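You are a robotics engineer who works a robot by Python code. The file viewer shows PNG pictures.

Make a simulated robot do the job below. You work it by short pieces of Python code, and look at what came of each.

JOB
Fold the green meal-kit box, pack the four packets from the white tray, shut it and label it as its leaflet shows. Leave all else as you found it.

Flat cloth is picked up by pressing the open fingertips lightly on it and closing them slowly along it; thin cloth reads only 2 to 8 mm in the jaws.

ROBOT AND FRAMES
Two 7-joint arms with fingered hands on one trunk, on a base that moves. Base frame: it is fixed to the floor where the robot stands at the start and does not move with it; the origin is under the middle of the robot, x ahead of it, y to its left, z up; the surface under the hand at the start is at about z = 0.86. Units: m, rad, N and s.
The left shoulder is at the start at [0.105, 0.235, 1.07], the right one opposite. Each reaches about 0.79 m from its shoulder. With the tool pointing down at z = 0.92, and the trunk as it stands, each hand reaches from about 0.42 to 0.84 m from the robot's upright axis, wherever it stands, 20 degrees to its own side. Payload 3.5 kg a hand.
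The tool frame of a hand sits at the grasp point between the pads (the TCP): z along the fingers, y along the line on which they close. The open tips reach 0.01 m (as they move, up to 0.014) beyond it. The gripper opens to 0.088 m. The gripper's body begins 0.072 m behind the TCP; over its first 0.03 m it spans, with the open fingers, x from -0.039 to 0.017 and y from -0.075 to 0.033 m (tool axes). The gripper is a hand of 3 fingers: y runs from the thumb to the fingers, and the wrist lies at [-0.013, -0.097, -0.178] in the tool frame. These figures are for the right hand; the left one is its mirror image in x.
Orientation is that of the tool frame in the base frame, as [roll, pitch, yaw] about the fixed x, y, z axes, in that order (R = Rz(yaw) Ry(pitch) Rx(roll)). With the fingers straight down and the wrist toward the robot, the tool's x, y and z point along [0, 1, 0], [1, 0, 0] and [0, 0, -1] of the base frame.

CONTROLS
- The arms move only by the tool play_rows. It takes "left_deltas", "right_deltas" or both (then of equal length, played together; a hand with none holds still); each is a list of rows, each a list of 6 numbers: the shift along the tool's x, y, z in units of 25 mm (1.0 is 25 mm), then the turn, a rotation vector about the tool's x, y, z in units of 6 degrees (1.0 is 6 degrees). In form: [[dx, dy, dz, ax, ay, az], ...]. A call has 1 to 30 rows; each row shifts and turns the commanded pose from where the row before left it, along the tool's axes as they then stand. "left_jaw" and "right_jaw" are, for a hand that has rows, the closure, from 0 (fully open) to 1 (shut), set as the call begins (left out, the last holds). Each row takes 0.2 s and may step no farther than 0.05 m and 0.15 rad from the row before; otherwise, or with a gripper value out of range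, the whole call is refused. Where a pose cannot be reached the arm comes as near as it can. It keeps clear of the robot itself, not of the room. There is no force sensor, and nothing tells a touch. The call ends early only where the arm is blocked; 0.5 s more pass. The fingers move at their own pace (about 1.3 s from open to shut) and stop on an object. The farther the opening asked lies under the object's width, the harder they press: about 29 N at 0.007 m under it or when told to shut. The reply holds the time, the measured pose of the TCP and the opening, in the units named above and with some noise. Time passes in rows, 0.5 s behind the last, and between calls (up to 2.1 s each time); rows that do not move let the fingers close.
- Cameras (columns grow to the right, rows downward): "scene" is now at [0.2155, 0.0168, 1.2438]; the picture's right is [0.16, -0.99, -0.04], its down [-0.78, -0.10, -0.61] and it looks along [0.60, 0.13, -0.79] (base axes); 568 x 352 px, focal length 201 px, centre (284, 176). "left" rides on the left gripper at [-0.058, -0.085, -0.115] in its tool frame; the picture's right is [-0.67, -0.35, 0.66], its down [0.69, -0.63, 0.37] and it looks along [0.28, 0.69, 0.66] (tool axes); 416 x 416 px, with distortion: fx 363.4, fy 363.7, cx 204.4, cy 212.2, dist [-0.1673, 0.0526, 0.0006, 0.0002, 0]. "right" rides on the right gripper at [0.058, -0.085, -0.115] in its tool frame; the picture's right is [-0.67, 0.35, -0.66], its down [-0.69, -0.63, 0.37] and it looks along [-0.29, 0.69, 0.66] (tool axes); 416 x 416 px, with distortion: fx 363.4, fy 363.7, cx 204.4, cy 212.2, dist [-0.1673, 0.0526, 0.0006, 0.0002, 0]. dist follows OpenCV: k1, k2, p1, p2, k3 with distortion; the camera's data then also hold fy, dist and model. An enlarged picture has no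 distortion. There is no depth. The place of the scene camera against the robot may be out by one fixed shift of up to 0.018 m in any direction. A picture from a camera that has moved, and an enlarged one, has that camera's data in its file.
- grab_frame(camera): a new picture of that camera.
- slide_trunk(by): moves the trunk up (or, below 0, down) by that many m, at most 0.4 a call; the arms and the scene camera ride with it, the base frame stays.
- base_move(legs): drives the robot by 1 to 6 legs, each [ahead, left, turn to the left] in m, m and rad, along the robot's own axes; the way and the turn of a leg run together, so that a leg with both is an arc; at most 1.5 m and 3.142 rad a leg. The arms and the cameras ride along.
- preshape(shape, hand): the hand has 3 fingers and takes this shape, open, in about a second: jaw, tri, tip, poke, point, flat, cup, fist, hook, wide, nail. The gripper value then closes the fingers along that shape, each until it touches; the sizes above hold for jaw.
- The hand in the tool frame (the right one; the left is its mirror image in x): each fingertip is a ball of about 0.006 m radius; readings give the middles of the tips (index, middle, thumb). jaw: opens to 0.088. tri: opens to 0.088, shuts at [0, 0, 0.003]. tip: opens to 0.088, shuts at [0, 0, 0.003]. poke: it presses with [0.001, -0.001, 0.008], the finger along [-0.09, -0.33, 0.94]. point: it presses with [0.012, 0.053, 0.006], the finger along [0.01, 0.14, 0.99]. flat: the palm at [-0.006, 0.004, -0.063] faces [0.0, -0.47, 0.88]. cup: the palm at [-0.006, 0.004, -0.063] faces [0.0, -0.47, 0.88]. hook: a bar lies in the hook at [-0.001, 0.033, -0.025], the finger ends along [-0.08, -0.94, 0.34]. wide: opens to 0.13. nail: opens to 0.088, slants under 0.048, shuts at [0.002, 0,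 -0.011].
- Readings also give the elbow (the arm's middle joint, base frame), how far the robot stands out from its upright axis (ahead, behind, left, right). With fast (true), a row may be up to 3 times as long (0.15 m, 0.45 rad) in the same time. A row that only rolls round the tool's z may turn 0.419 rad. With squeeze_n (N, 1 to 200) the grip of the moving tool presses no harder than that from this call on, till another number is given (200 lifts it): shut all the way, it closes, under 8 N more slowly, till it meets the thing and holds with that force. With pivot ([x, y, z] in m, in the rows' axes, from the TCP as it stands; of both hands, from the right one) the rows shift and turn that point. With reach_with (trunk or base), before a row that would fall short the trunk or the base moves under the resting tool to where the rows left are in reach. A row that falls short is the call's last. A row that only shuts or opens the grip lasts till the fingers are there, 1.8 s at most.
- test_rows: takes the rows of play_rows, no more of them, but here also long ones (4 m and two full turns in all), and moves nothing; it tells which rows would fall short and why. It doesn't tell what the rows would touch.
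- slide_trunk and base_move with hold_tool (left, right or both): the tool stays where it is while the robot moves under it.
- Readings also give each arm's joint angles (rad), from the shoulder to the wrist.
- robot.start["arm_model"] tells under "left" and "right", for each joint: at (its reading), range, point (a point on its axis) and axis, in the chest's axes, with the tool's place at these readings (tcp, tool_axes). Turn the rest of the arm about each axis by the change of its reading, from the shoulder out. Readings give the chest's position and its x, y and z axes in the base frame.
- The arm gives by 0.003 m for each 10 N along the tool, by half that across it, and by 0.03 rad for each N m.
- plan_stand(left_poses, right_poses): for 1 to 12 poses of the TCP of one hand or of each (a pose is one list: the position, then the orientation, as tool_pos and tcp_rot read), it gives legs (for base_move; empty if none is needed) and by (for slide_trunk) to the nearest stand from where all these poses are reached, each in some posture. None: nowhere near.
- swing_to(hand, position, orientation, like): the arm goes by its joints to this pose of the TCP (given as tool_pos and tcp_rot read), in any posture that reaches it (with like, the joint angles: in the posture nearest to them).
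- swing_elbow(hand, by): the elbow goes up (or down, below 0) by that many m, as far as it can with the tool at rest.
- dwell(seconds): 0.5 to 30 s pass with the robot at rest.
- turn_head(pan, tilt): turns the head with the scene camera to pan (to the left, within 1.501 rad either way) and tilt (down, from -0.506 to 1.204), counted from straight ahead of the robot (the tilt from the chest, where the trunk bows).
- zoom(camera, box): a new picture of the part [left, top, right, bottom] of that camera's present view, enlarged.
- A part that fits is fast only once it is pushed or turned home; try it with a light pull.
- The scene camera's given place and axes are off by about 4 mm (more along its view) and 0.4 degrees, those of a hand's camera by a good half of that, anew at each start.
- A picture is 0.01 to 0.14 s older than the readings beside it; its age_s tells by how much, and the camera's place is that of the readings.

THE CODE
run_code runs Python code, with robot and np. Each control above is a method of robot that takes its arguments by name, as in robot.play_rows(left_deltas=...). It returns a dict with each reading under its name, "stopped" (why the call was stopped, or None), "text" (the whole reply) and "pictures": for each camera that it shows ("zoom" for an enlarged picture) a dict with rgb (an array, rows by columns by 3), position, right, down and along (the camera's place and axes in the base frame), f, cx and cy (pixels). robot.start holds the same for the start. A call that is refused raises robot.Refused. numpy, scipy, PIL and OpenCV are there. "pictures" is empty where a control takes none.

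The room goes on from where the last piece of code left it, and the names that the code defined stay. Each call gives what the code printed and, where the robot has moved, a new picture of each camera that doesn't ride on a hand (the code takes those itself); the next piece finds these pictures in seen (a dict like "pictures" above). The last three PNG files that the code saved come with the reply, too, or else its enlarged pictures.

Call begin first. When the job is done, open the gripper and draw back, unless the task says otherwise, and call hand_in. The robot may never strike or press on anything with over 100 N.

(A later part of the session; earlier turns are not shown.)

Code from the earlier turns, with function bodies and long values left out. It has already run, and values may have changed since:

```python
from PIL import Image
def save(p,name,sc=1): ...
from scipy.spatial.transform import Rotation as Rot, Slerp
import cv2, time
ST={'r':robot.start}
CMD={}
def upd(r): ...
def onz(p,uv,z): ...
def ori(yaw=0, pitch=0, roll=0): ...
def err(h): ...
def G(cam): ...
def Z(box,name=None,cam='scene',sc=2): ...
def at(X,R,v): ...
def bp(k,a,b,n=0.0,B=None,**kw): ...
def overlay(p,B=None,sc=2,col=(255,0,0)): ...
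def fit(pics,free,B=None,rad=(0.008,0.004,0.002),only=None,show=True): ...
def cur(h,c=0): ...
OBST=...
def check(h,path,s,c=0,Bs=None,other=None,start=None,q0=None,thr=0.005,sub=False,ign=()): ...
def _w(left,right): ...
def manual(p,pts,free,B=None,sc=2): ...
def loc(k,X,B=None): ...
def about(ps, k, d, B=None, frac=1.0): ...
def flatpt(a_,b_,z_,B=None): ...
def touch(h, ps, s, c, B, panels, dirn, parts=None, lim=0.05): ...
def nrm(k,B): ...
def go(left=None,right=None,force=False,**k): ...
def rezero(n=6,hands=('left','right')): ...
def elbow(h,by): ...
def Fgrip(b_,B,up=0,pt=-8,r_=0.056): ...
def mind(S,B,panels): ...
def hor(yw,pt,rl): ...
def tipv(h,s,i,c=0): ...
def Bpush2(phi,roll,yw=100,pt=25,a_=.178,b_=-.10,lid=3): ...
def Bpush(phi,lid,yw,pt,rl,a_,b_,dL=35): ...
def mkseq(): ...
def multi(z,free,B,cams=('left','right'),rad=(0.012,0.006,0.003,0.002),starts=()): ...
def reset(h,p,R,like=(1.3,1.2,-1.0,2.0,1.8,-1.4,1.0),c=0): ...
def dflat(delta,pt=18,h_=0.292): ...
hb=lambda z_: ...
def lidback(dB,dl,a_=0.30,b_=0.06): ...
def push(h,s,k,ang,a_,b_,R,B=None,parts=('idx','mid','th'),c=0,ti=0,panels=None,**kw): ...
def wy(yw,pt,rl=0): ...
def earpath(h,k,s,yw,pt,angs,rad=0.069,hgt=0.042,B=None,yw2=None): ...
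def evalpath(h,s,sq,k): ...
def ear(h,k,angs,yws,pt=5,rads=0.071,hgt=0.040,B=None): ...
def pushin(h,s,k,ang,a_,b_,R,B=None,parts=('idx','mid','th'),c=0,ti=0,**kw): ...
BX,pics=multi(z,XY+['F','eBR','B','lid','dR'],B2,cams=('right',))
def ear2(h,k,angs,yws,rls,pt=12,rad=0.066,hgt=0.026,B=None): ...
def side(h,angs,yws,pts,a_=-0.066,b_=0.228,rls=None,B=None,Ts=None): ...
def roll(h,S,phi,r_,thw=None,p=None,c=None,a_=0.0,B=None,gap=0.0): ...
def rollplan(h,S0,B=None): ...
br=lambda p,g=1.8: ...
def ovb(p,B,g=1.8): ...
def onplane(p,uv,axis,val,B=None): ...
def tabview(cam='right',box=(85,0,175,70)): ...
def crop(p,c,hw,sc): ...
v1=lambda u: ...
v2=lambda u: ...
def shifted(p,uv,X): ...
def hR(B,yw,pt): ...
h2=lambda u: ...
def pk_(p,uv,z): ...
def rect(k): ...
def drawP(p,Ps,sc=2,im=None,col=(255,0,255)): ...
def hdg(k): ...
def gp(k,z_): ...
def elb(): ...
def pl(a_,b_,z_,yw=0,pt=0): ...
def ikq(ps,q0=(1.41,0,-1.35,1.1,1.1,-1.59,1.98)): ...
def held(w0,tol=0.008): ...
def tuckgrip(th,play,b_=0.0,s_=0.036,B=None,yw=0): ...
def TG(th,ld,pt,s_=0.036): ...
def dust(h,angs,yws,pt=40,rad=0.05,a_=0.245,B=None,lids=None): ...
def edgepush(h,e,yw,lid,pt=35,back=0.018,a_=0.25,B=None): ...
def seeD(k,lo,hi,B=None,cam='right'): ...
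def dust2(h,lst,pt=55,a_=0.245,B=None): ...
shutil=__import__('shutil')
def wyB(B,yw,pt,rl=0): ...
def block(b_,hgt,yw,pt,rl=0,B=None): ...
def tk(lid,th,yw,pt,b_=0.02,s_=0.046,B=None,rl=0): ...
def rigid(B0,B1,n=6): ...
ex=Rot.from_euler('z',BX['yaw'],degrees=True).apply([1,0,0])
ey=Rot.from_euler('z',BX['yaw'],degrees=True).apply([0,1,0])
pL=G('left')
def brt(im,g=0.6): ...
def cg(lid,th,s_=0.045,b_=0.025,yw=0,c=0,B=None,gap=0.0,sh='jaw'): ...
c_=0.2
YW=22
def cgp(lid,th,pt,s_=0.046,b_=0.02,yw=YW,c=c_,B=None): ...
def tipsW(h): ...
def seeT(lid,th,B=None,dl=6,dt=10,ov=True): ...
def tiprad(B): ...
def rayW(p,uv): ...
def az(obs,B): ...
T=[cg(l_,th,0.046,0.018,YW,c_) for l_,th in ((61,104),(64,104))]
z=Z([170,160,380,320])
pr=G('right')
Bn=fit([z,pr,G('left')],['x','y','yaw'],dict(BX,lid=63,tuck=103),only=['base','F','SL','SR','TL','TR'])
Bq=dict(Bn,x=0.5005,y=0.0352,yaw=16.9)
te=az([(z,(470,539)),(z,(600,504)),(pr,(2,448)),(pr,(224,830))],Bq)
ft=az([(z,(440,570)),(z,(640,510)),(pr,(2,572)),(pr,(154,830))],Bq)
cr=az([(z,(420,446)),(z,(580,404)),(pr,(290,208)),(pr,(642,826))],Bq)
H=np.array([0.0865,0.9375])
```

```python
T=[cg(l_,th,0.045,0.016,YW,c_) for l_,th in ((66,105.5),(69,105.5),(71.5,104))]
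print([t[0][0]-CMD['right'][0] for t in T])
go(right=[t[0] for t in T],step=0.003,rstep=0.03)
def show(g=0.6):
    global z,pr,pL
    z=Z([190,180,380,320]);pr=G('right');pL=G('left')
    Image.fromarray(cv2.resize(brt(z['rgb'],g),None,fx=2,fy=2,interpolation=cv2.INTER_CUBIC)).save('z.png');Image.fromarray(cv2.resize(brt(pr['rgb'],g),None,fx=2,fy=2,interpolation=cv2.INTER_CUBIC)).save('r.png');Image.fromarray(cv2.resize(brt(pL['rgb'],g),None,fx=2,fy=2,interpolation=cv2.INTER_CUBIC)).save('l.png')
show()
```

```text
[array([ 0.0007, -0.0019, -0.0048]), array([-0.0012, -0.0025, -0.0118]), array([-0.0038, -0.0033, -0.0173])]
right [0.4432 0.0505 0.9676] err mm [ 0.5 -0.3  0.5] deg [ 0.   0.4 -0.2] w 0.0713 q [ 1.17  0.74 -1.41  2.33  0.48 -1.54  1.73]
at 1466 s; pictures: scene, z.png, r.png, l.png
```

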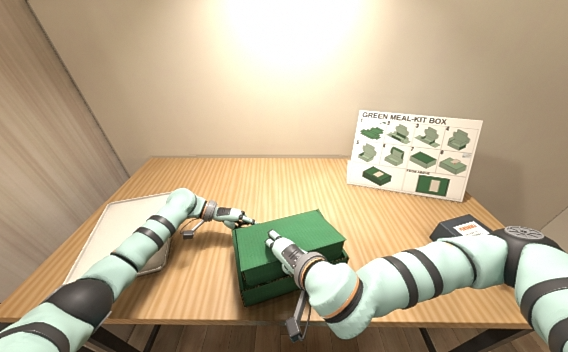

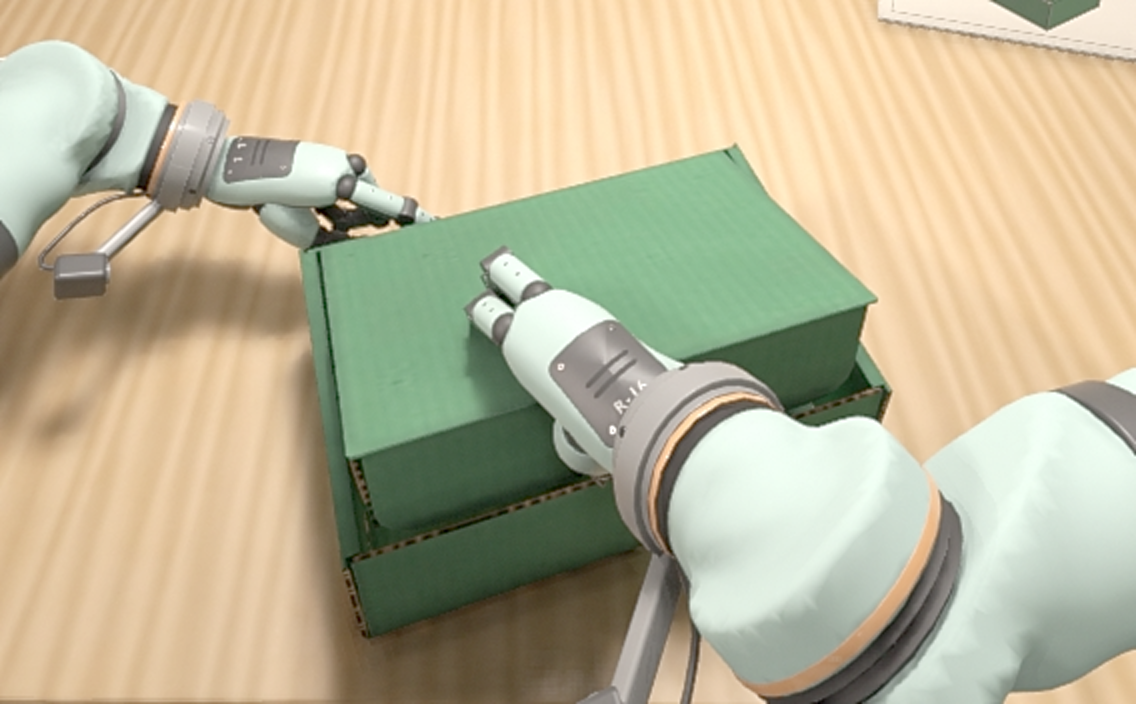

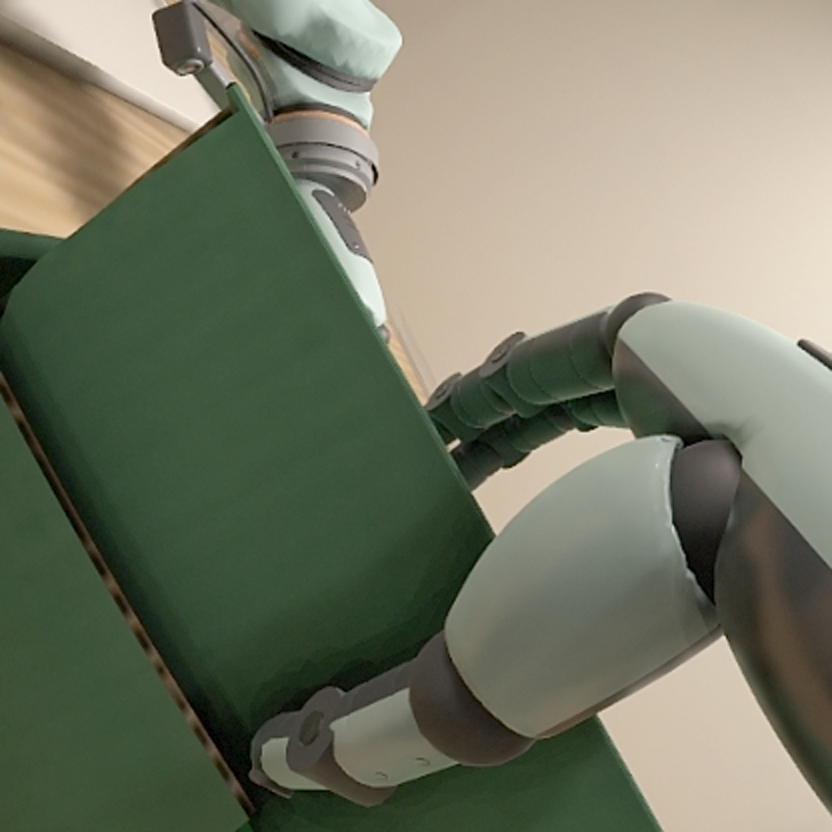

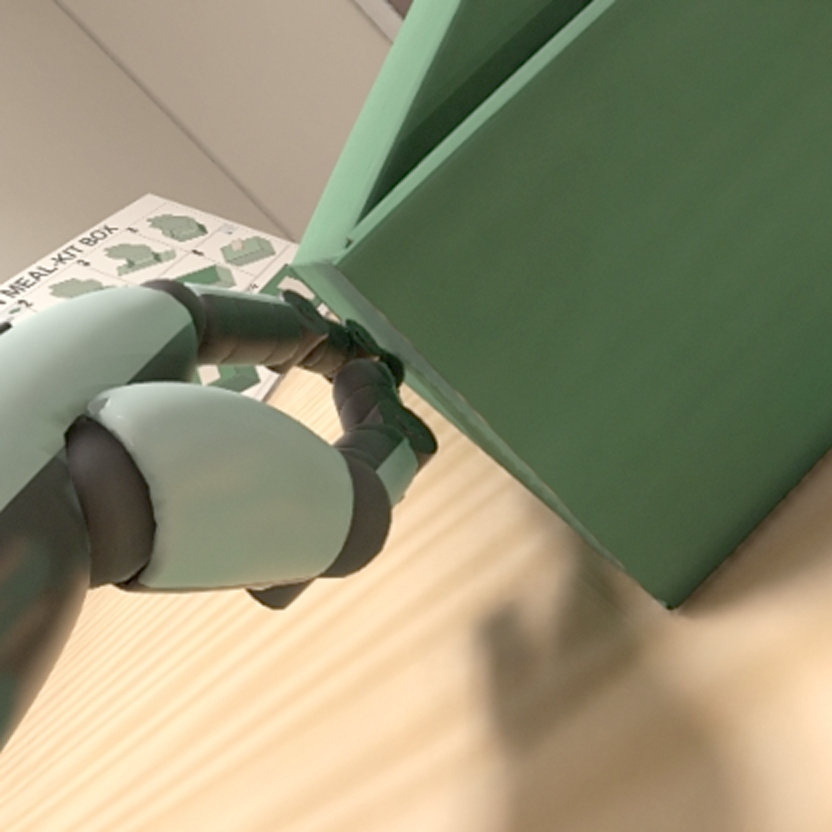

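```python
BX.update(x=0.5005,y=0.0352,yaw=17.0,lid=71,tuck=102)
t=tipsW('right');il=loc('lid',t[0],BX);print(il,loc('tuck',t[2],BX))
def lidp(lid,pt,a_,b_,th,c=c_,yw=YW,n_=-0.0075):
    B=dict(BX,lid=lid,tuck=th);R=Rot.from_euler('z',B['yaw'],degrees=True)*Rot.from_euler('y',-pt,degrees=True)*ori(yw,0)
    return at(bp('lid',a_,b_,n_,B=B),R,tipv('right','jaw',0,c)),B
T=[lidp(l_,pt,a_,il[1],th) for l_,pt,a_,th in ((72.5,24,0.278,101),(74,18,0.281,100),(77,12,0.284,98),(82,8,0.286,95),(87,6,0.287,92),(90.5,5,0.287,90))]
print([(t[0][0]-CMD['right'][0]).round(4) for t in T])
check('right',[t[0] for t in T],'jaw',c_,[t[1] for t in T],thr=0.008,other=cur('left'))
go(right=[t[0] for t in T[:4]],step=0.003,rstep=0.035)
show()
```

```text
[ 0.2745  0.0513 -0.0072] [ 0.3774  0.0151 -0.0041]
[array([-0.0031, -0.002 ,  0.0011]), array([-0.008 , -0.0035,  0.0026]), array([-0.0134, -0.0051,  0.001 ]), array([-0.0181, -0.0066, -0.0066]), array([-0.0208, -0.0074, -0.016 ]), array([-0.0215, -0.0076, -0.023 ])]
r 0 ok m 0.19 q4 2.32 {'th3:F': 8, 'idx2:lid': 7, 'idx3:lid': 0, 'mid3:lid': 4, 'th3:tuck': 3}
r 1 ok m 0.20 q4 2.31 {'idx3:lid': 0, 'mid3:lid': 3}
r 2 ok m 0.22 q4 2.29 {'idx3:lid': 0, 'mid3:lid': 2}
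r 3 ok m 0.25 q4 2.27 {'idx3:lid': 0, 'mid3:lid': 1}
r 4 ok m 0.26 q4 2.25 {'idx3:lid': 0, 'mid3:lid': 0}
r 5 ok m 0.28 q4 2.24 {'idx3:lid': 0, 'mid3:lid': 0}
right [0.4267 0.0441 0.9611] err mm [ 2.1 -0.2  0.6] deg [ 0.1 -0.2 -0.1] w 0.0707 q [ 1.31  0.76 -1.36  2.28  0.98 -1.48  1.66]
at 1469 s; pictures: scene, z.png, r.png, l.png
```

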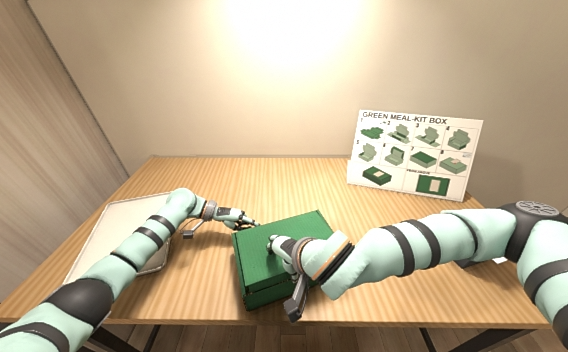

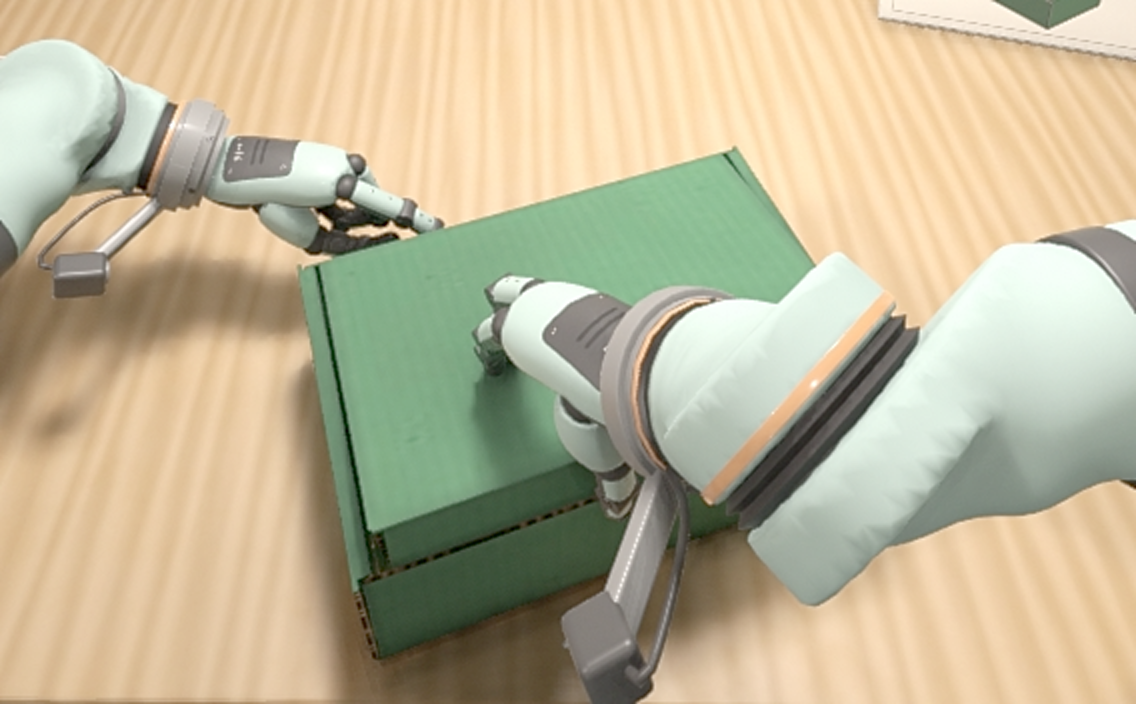

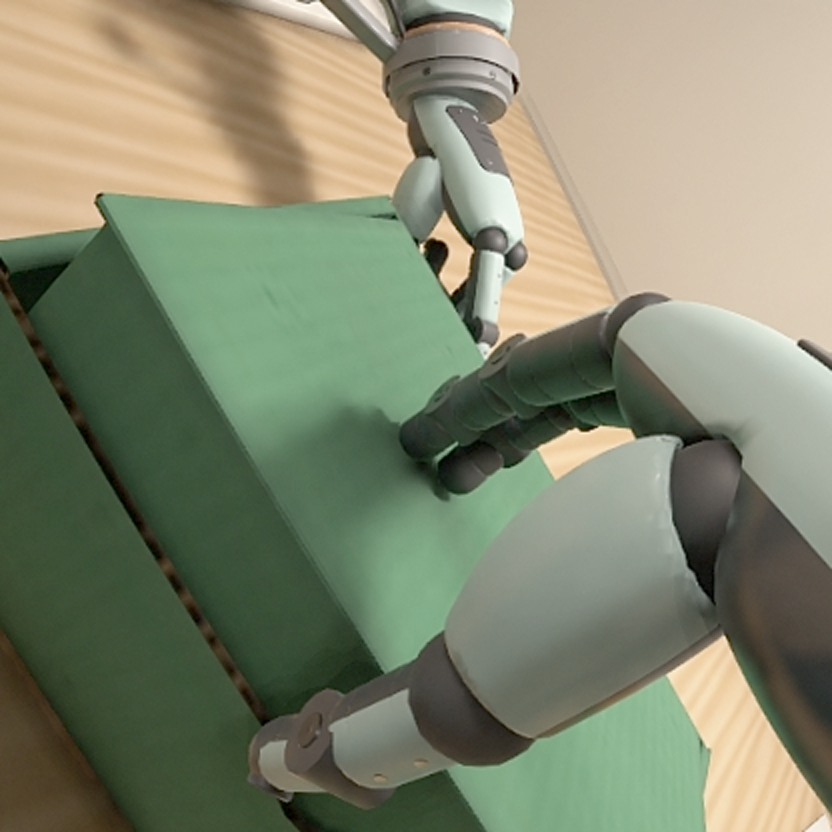

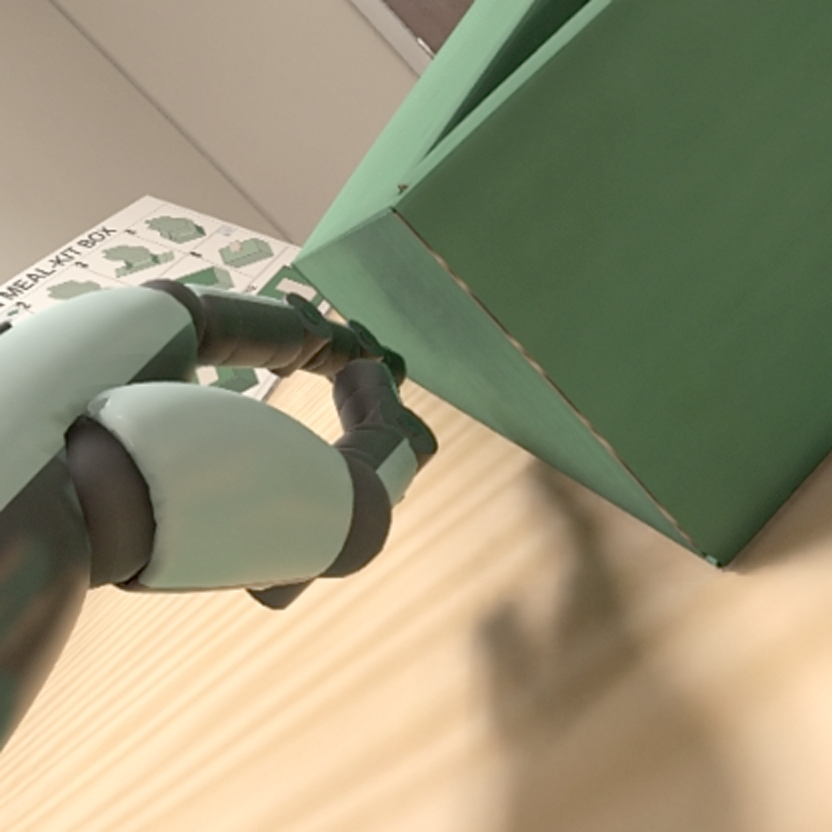

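```python
p,R=CMD['right'];R2=T[5][0][1]
tip=p+R.apply(tipv('right','jaw',0,c_));tip2=tip-ex*0.002;tip2[2]=0.9375+0.0075
go(right=at(tip2,R2,tipv('right','jaw',0,c_)),step=0.003,rstep=0.03)
print(tipsW('right'));show()
```

```text
right [0.4238 0.0425 0.9439] err mm [ 1.1 -1.1 -0.2] deg [ 0.2 -0.3 -0.1] w 0.0706 q [ 1.3   0.76 -1.4   2.25  0.98 -1.44  1.65]
[[0.4527 0.0724 0.9443]
 [0.4619 0.0626 0.9446]
 [0.3927 0.0152 0.9374]]
at 1470 s; pictures: scene, z.png, r.png, l.png
```

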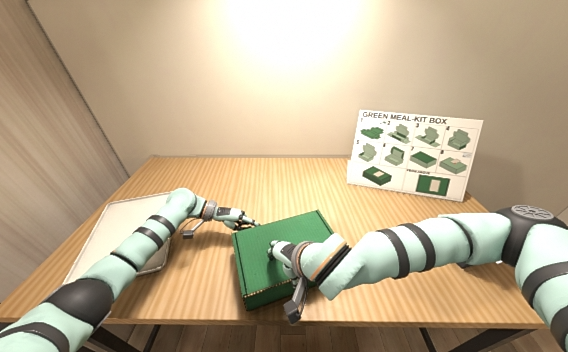

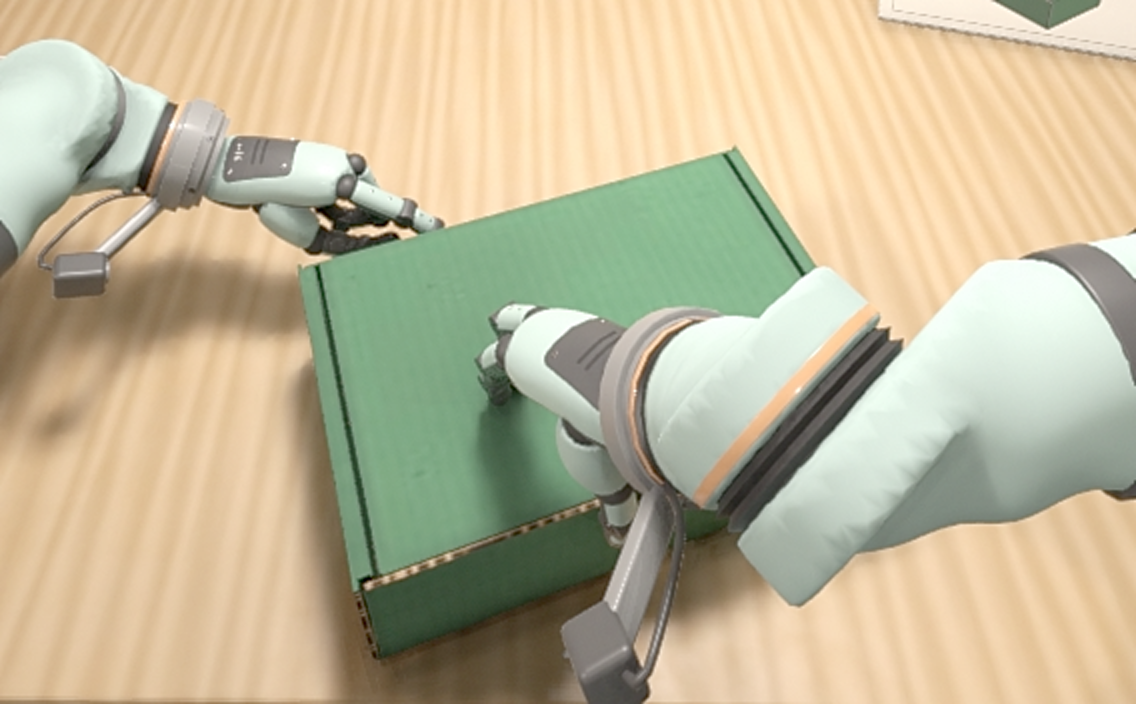

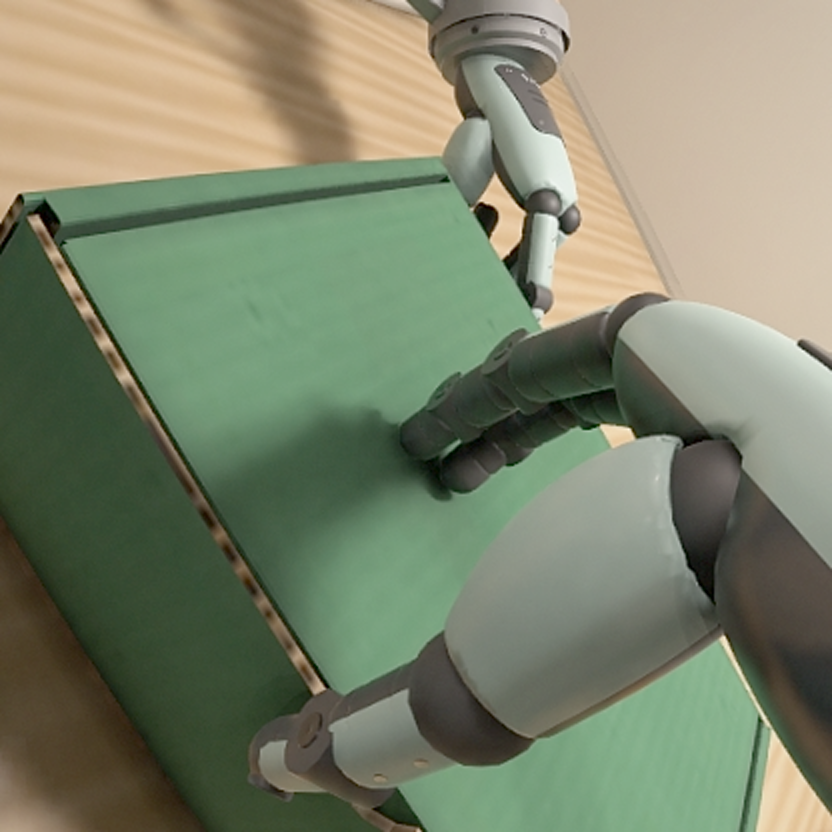

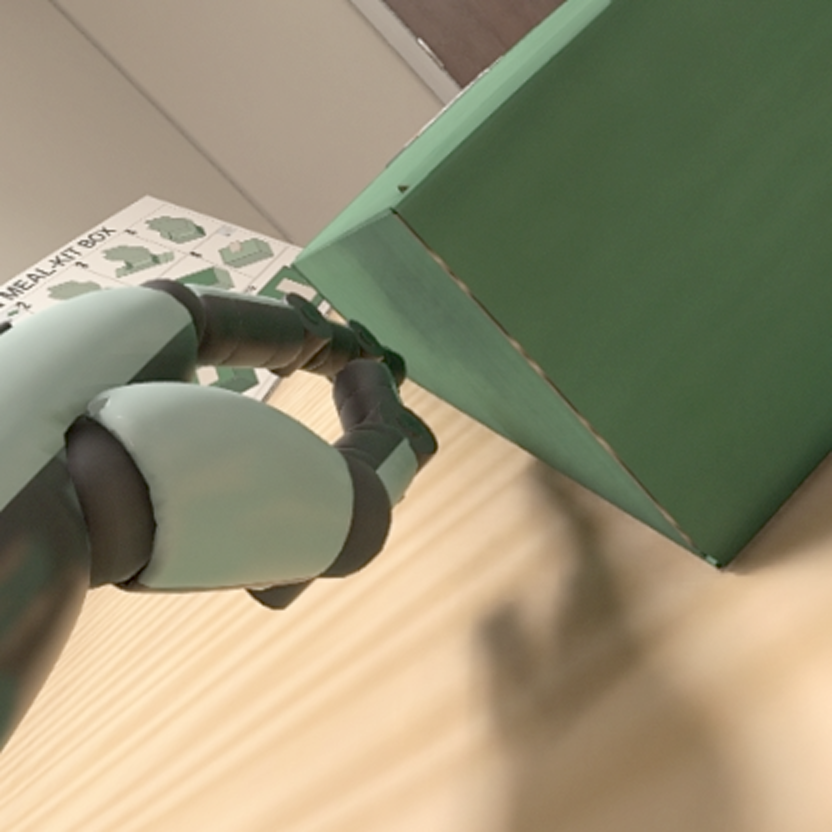

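```python
def avgerr(h,n=4):
    E=[]
    for i in range(n): upd(robot.dwell(seconds=0.5));E.append(err(h)[0])
    return np.mean(E,0).round(1)
p0,R=CMD['right'];print(0,avgerr('right'))
for d in (0.002,0.004,0.006):
    go(right=(p0+[0,0,-d],R),step=0.002,quiet=True);e=avgerr('right');print(d,e,ST['r']['right_width'])
    if e[2]>4: break
show();shutil.copy('r.png','r0.png')
go(right=(p0+[0,0,0.03],R),step=0.003)
show()
```

```text
0 [ 1.4 -1.  -0. ]
0.002 [ 0.1 -1.5  0.1] 0.0709
0.004 [ 1.2 -0.9  1.3] 0.0708
0.006 [ 1.8 -0.3  2.4] 0.0708
right [0.4222 0.0421 0.9744] err mm [-0.4 -1.6  0.3] deg [ 0.2 -0.1 -0.2] w 0.0708 q [ 1.37  0.78 -1.35  2.28  1.1  -1.47  1.66]
at 1483 s; pictures: scene, z.png, r.png, l.png
```

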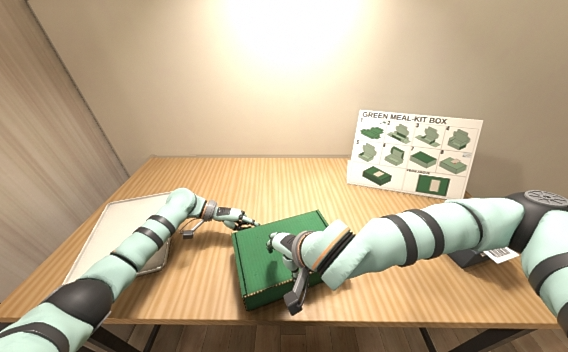

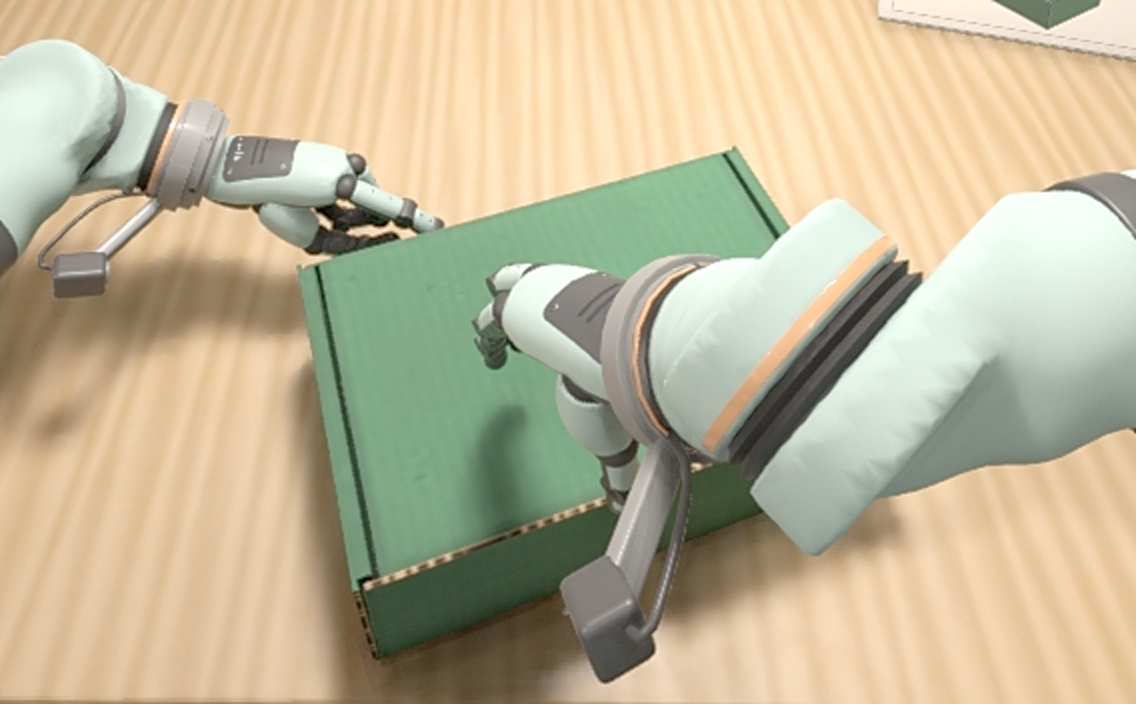

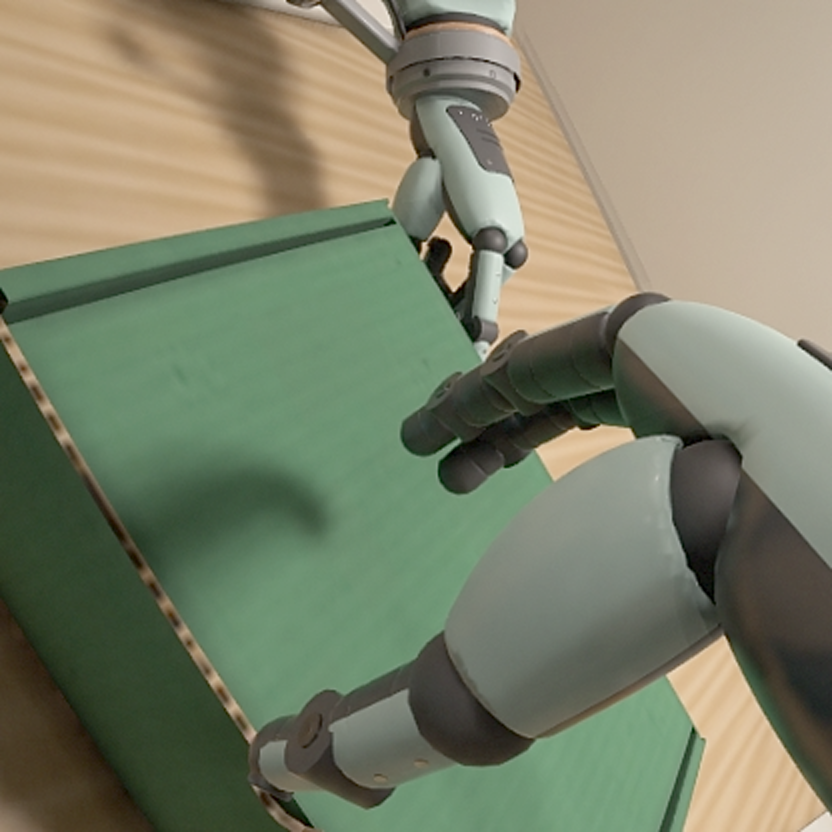

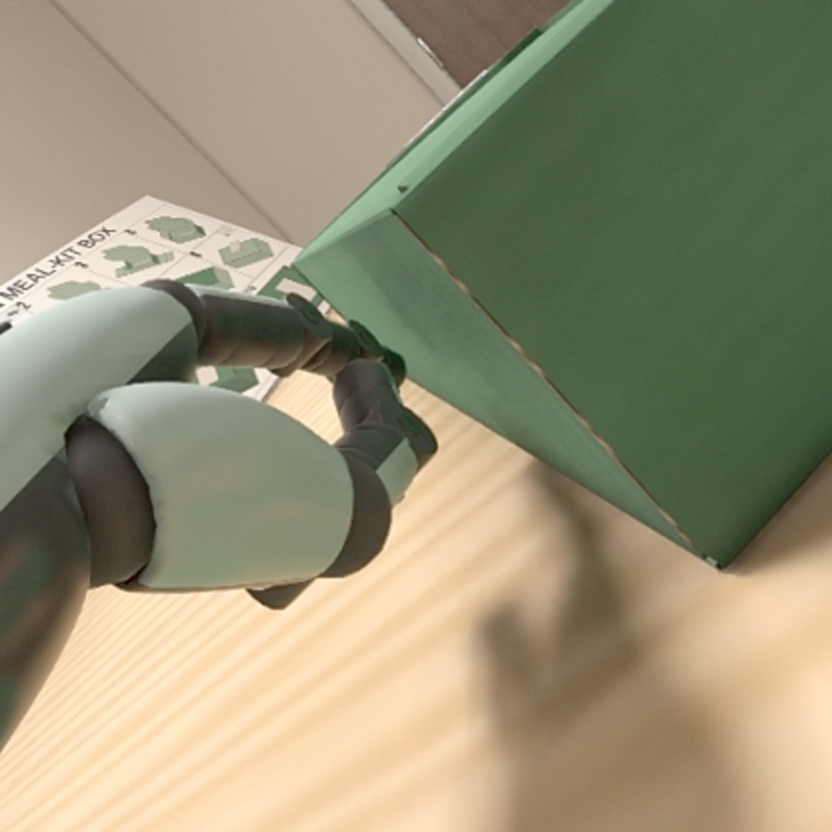

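```python
BX.update(lid=91.8,tuck=89,x=0.496,y=0.034,yaw=18.3)
pl0,Rl=CMD['left']
PL=[(pl0+ex*0.02+ey*0.02+[0,0,0.02],Rl),(pl0+ex*0.0+ey*0.10+[0,0,0.10],wy(-95,25)),(np.array([0.46,0.33,1.05]),hor(-55,25,0))]
check('left',PL,'point',0,BX,other=cur('right',c_),sub=True,thr=0.006)
go(left=PL,step=0.015)
PR=[(CMD['right'][0]+[0,-0.03,0.05],CMD['right'][1]),(np.array([0.45,-0.20,1.06]),hor(45,15,0))]
check('right',PR,'jaw',c_,BX,other=cur('left'),sub=True,thr=0.01)
go(right=PR,step=0.02)
z=Z([200,190,380,320],'z.png');Bn=fit([z,G('left'),G('right')],['x','y','yaw'],BX,only=['base','F','B','SL','SR','TL','TR'])
Image.fromarray(overlay(z,Bn)).save('z.png')
```

```text
l 0 ok m 0.46 q4 0.87 {}
l 1 ok m 0.54 q4 1.50 {}
l 2 ok m 0.48 q4 2.03 {}
left [0.4603 0.3321 1.0503] err mm [0.3 2.1 0.3] deg [-0.1 -0.1 -0.2] w 0.0 q [ 0.1   1.27  0.12  2.04  2.22 -1.03 -0.39]
r 0 ok m 0.16 q4 2.35 {}
r 1 ok m 0.20 q4 2.31 {}
right [ 0.4513 -0.2016  1.0596] err mm [ 1.3 -1.6 -0.4] deg [-0.1 -0.1 -0.1] w 0.0708 q [ 1.13  1.82 -1.15  2.32  1.79 -0.45  0.13]
fit {'x': 0.4922, 'y': 0.0337, 'yaw': 19.6} n 88 med 0.22
at 1491 s; pictures: scene, z.png
```

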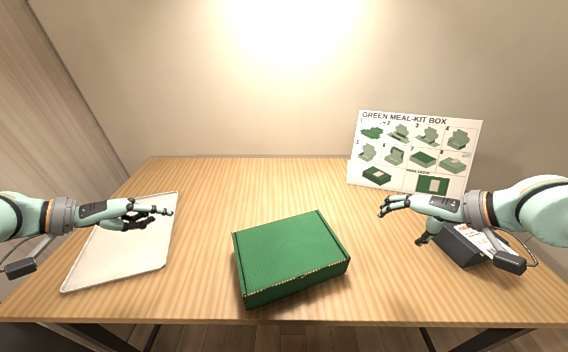

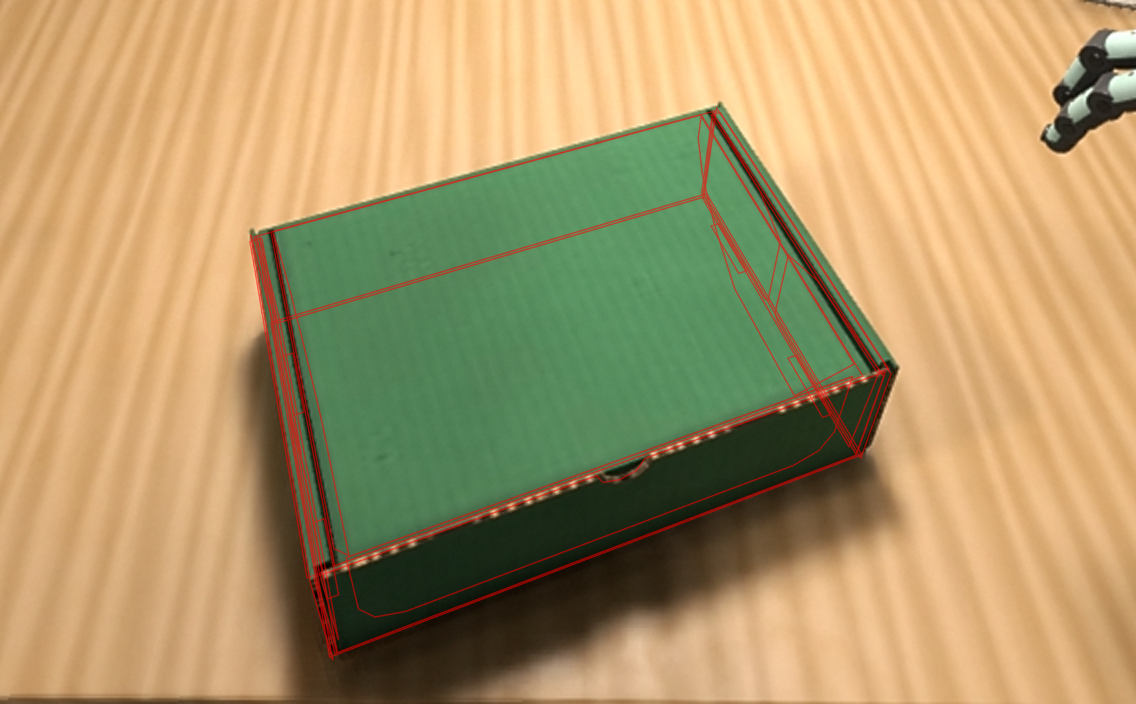

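```python
BX.update({k:Bn[k] for k in('x','y','yaw')})
upd(robot.turn_head(pan=-0.6,tilt=0.55))
p=G('scene');save(p,'s.png',2)
```

```text
at 1492 s; pictures: scene, s.png
```

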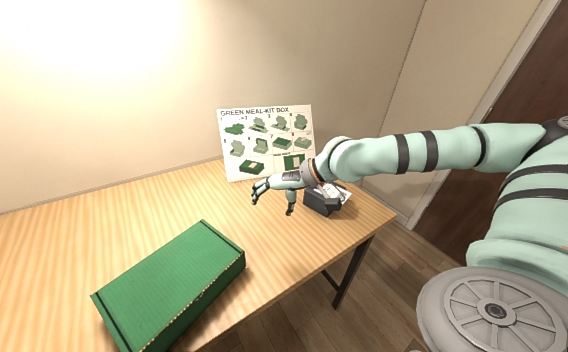

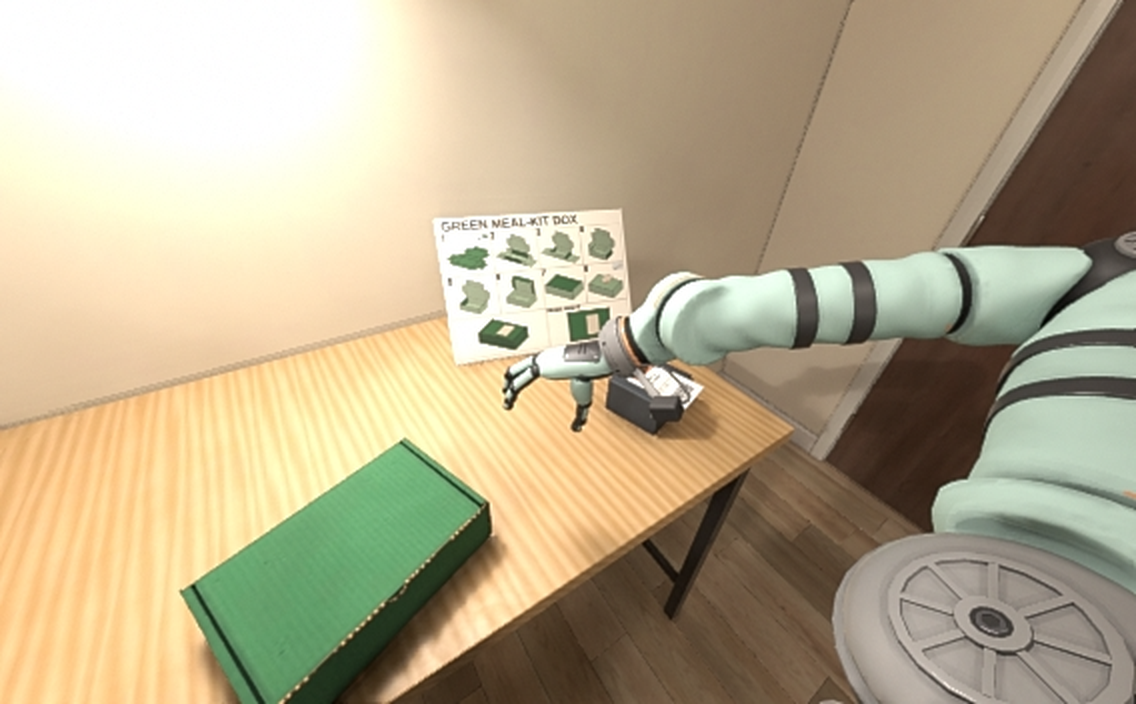

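```python
P=[(np.array([0.55,-0.30,1.08]),hor(15,20,0)),(np.array([0.62,-0.42,1.08]),hor(-10,18,0))]
q=check('right',P,'jaw',c_,BX,sub=True,thr=0.04);print(q,OBST.keys())
go(right=P,step=0.025)
pr=G('right');save(pr,'r.png',2)
```

```text
r 0 ok m 0.45 q4 2.06 {}
r 1 ok m 0.84 q4 1.68 {}
[ 1.1658  1.6144 -1.1339  1.6758  1.2292 -0.7903  1.1093] dict_keys(['tray', 'printer', 'leaflet', 'label', 'fridge'])
right [ 0.6202 -0.4211  1.0802] err mm [ 0.2 -1.1  0.2] deg [ 0.1  0.3 -0.2] w 0.0708 q [ 1.17  1.63 -1.14  1.68  1.23 -0.78  1.11]
at 1495 s; pictures: scene, r.png
```

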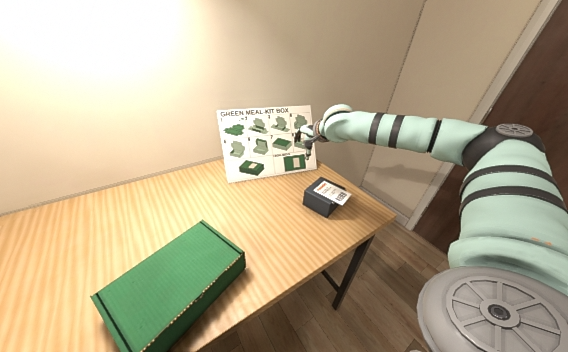

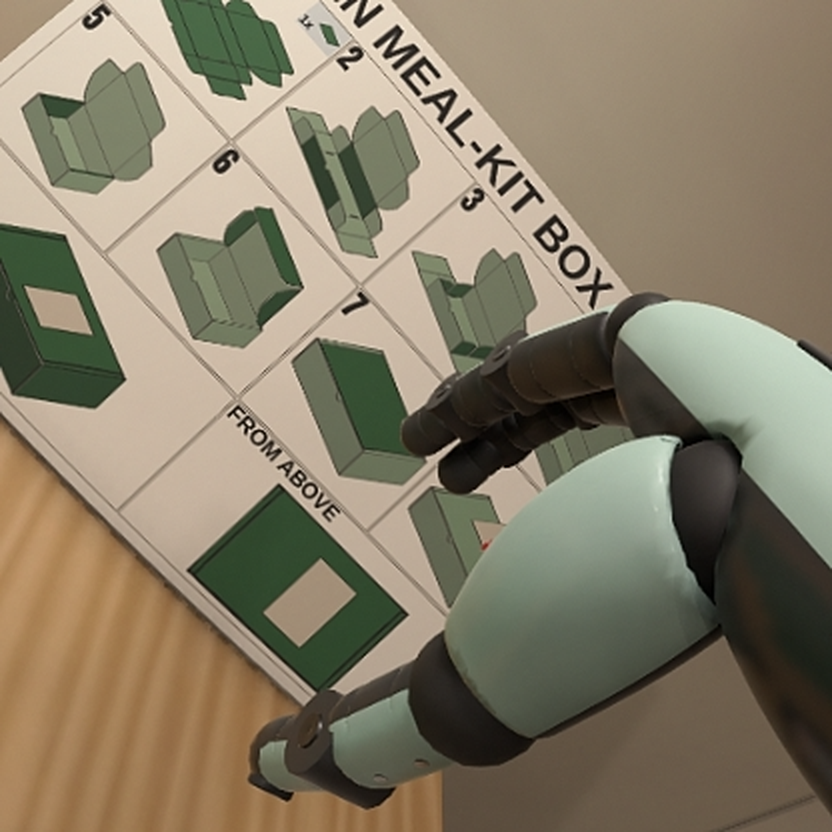

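```python
go(right=(np.array([0.64,-0.47,1.08]),hor(-22,16,0)),step=0.025)
pr=G('right');save(pr,'r.png',2)
```

```text
right [ 0.6417 -0.4703  1.0799] err mm [ 1.7 -0.3 -0.1] deg [-0.1  0.4 -0.2] w 0.0708 q [ 1.2   1.53 -1.14  1.49  1.26 -0.94  1.2 ]
at 1497 s; pictures: scene, r.png
```

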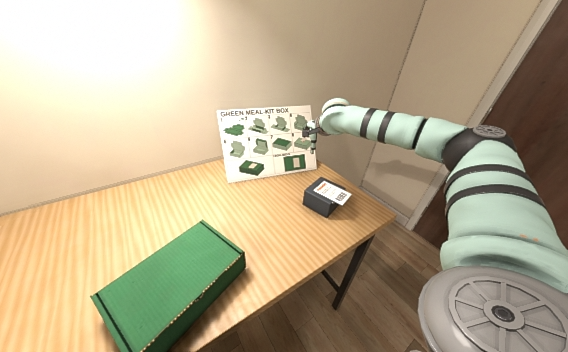

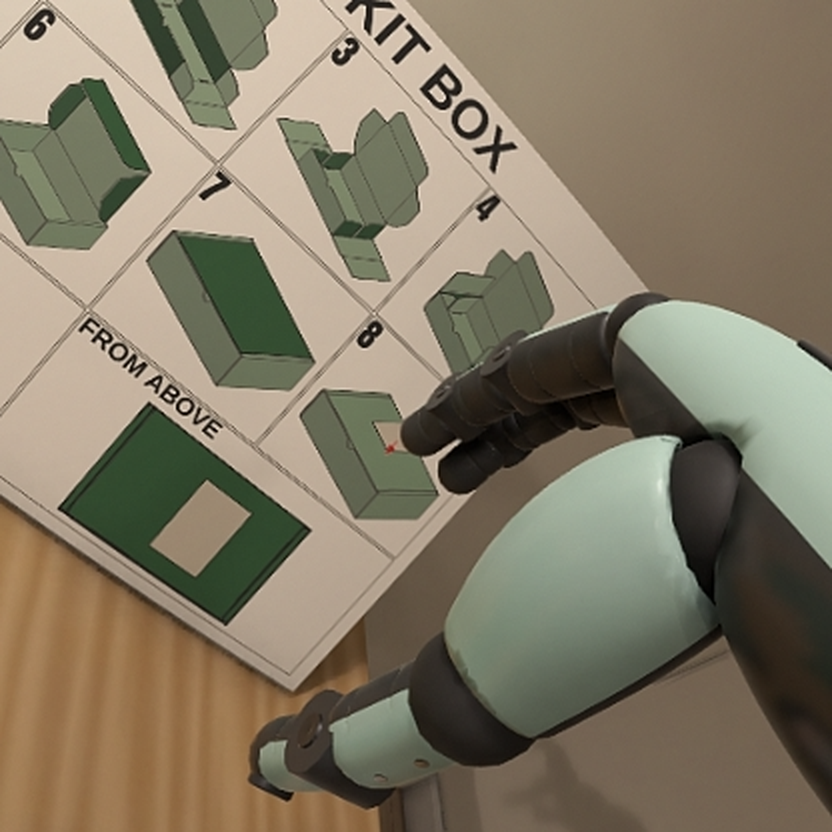

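```python
za=Z([20,190,165,335],'a.png','right',2)
z8=Z([262,128,325,182],'b.png','scene',2)
zp=Z([292,168,372,222],'c.png','scene',2)
```

```text
at 1497 s; pictures: a.png, b.png, c.png
```

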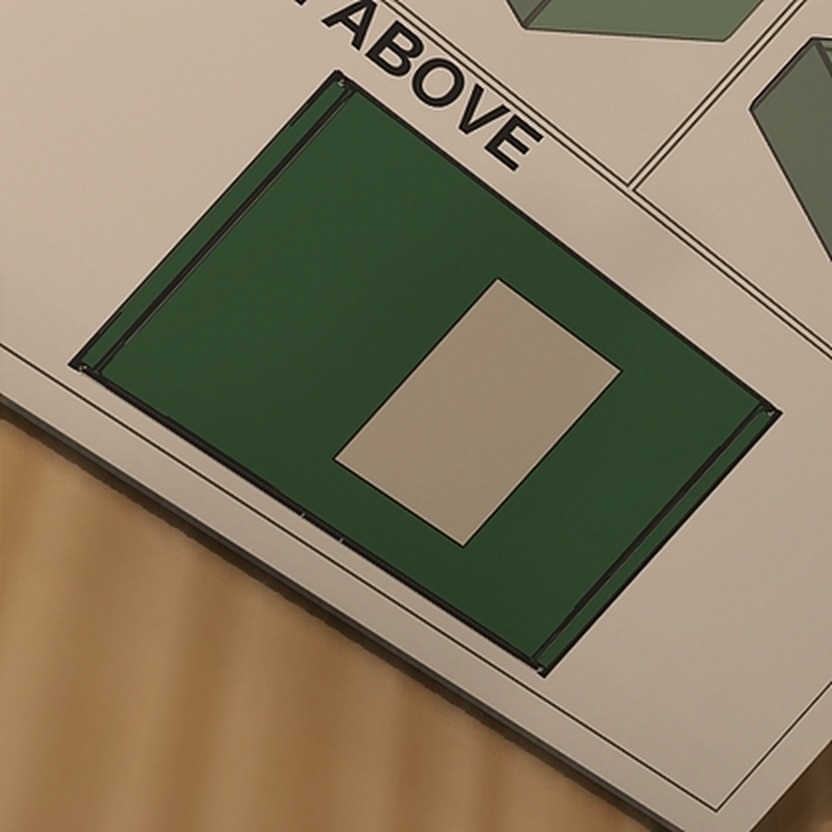

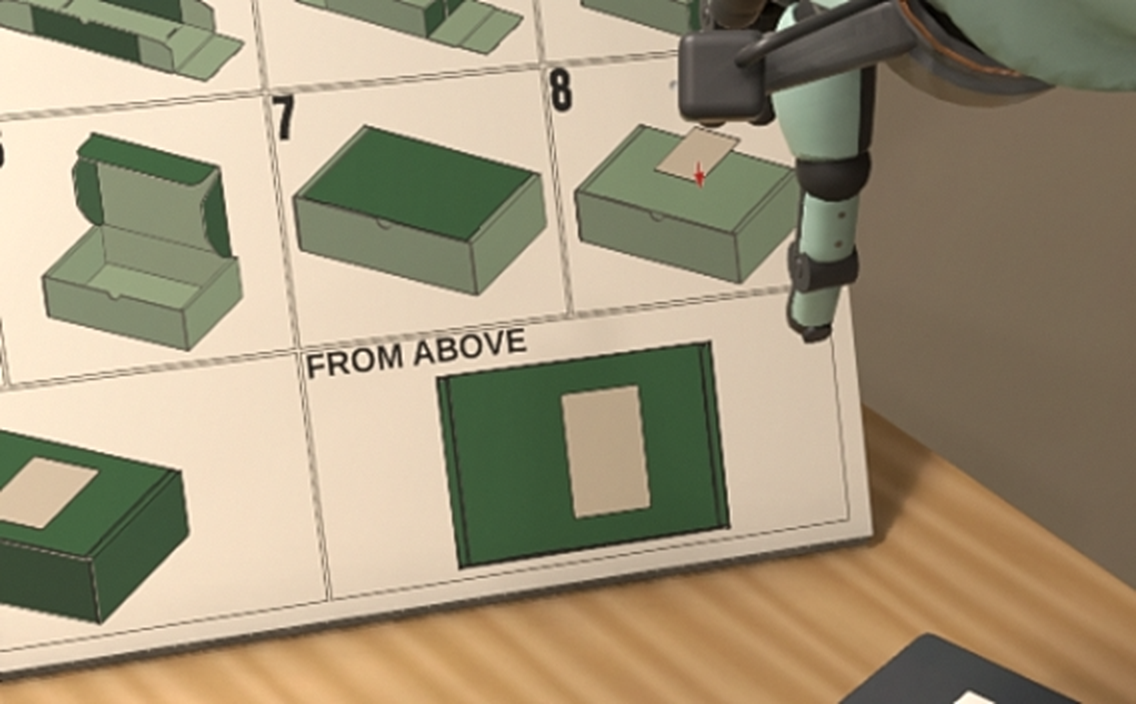

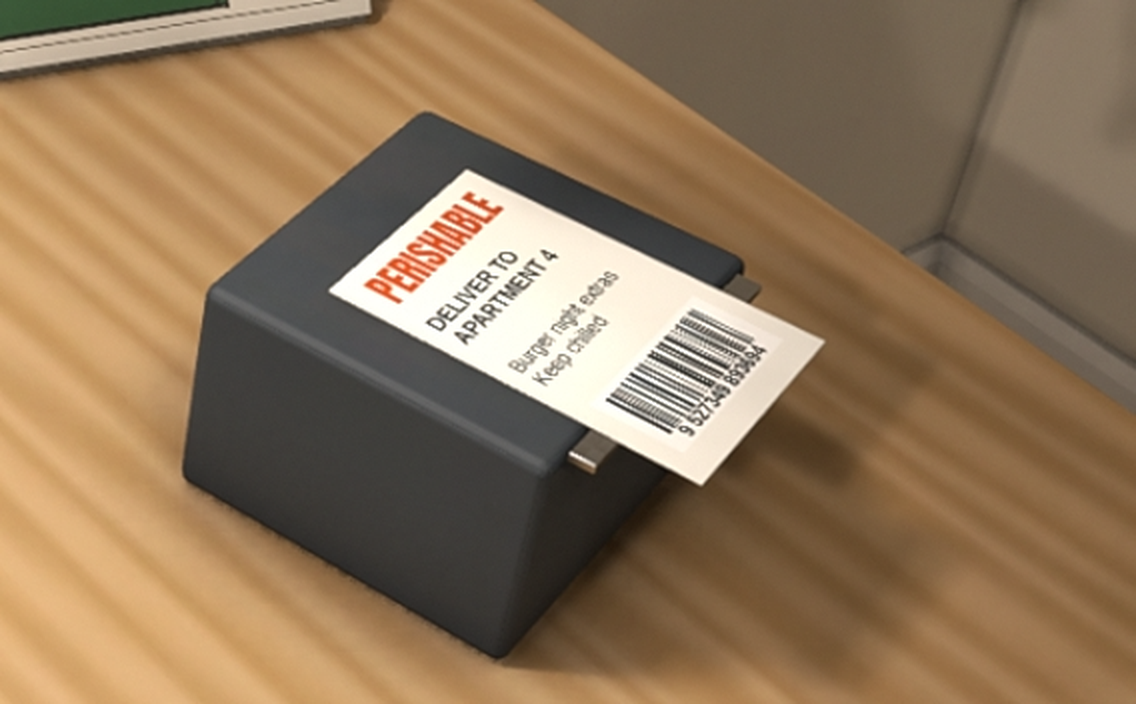

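```python
src=np.array([(340,72),(780,412),(545,675),(70,364)],np.float32);dst=np.array([(0.088,0.1355),(0.088,-0.1355),(-0.088,-0.1355),(-0.088,0.1355)],np.float32)
Hm=cv2.getPerspectiveTransform(src,dst)
lab=cv2.perspectiveTransform(np.array([[(498,279),(621,371),(464,547),(334,460),(303,515),(341,541)]],np.float32),Hm)[0];print(lab.round(4),lab[:4].mean(0))
P=[(np.array([0.56,-0.46,1.06]),hor(0,5,0)),(np.array([0.50,-0.52,1.02]),hor(10,0,0))]
q=check('right',P,'jaw',c_,BX,sub=True,thr=0.04);print(q)
go(right=P,step=0.02)
pr1=G('right');save(pr1,'r.png',2)
```

```text
[[ 0.0562  0.0181]
 [ 0.0563 -0.058 ]
 [-0.0576 -0.0587]
 [-0.0579  0.0178]
 [-0.0874  0.0111]
 [-0.0878 -0.011 ]] [-0.0007 -0.0202]
r 0 ok m 0.83 q4 1.60 {}
r 1 ok m 0.49 q4 1.48 {}
[ 0.9458  1.8281 -1.1827  1.4761  2.3745 -0.7804 -0.263 ]
right [ 0.5007 -0.5212  1.0223] err mm [ 0.7 -1.2  2.3] deg [ 0.1  0.  -0.3] w 0.0708 q [ 0.9   1.84 -1.14  1.48  2.38 -0.78 -0.26]
at 1500 s; pictures: scene, r.png
```

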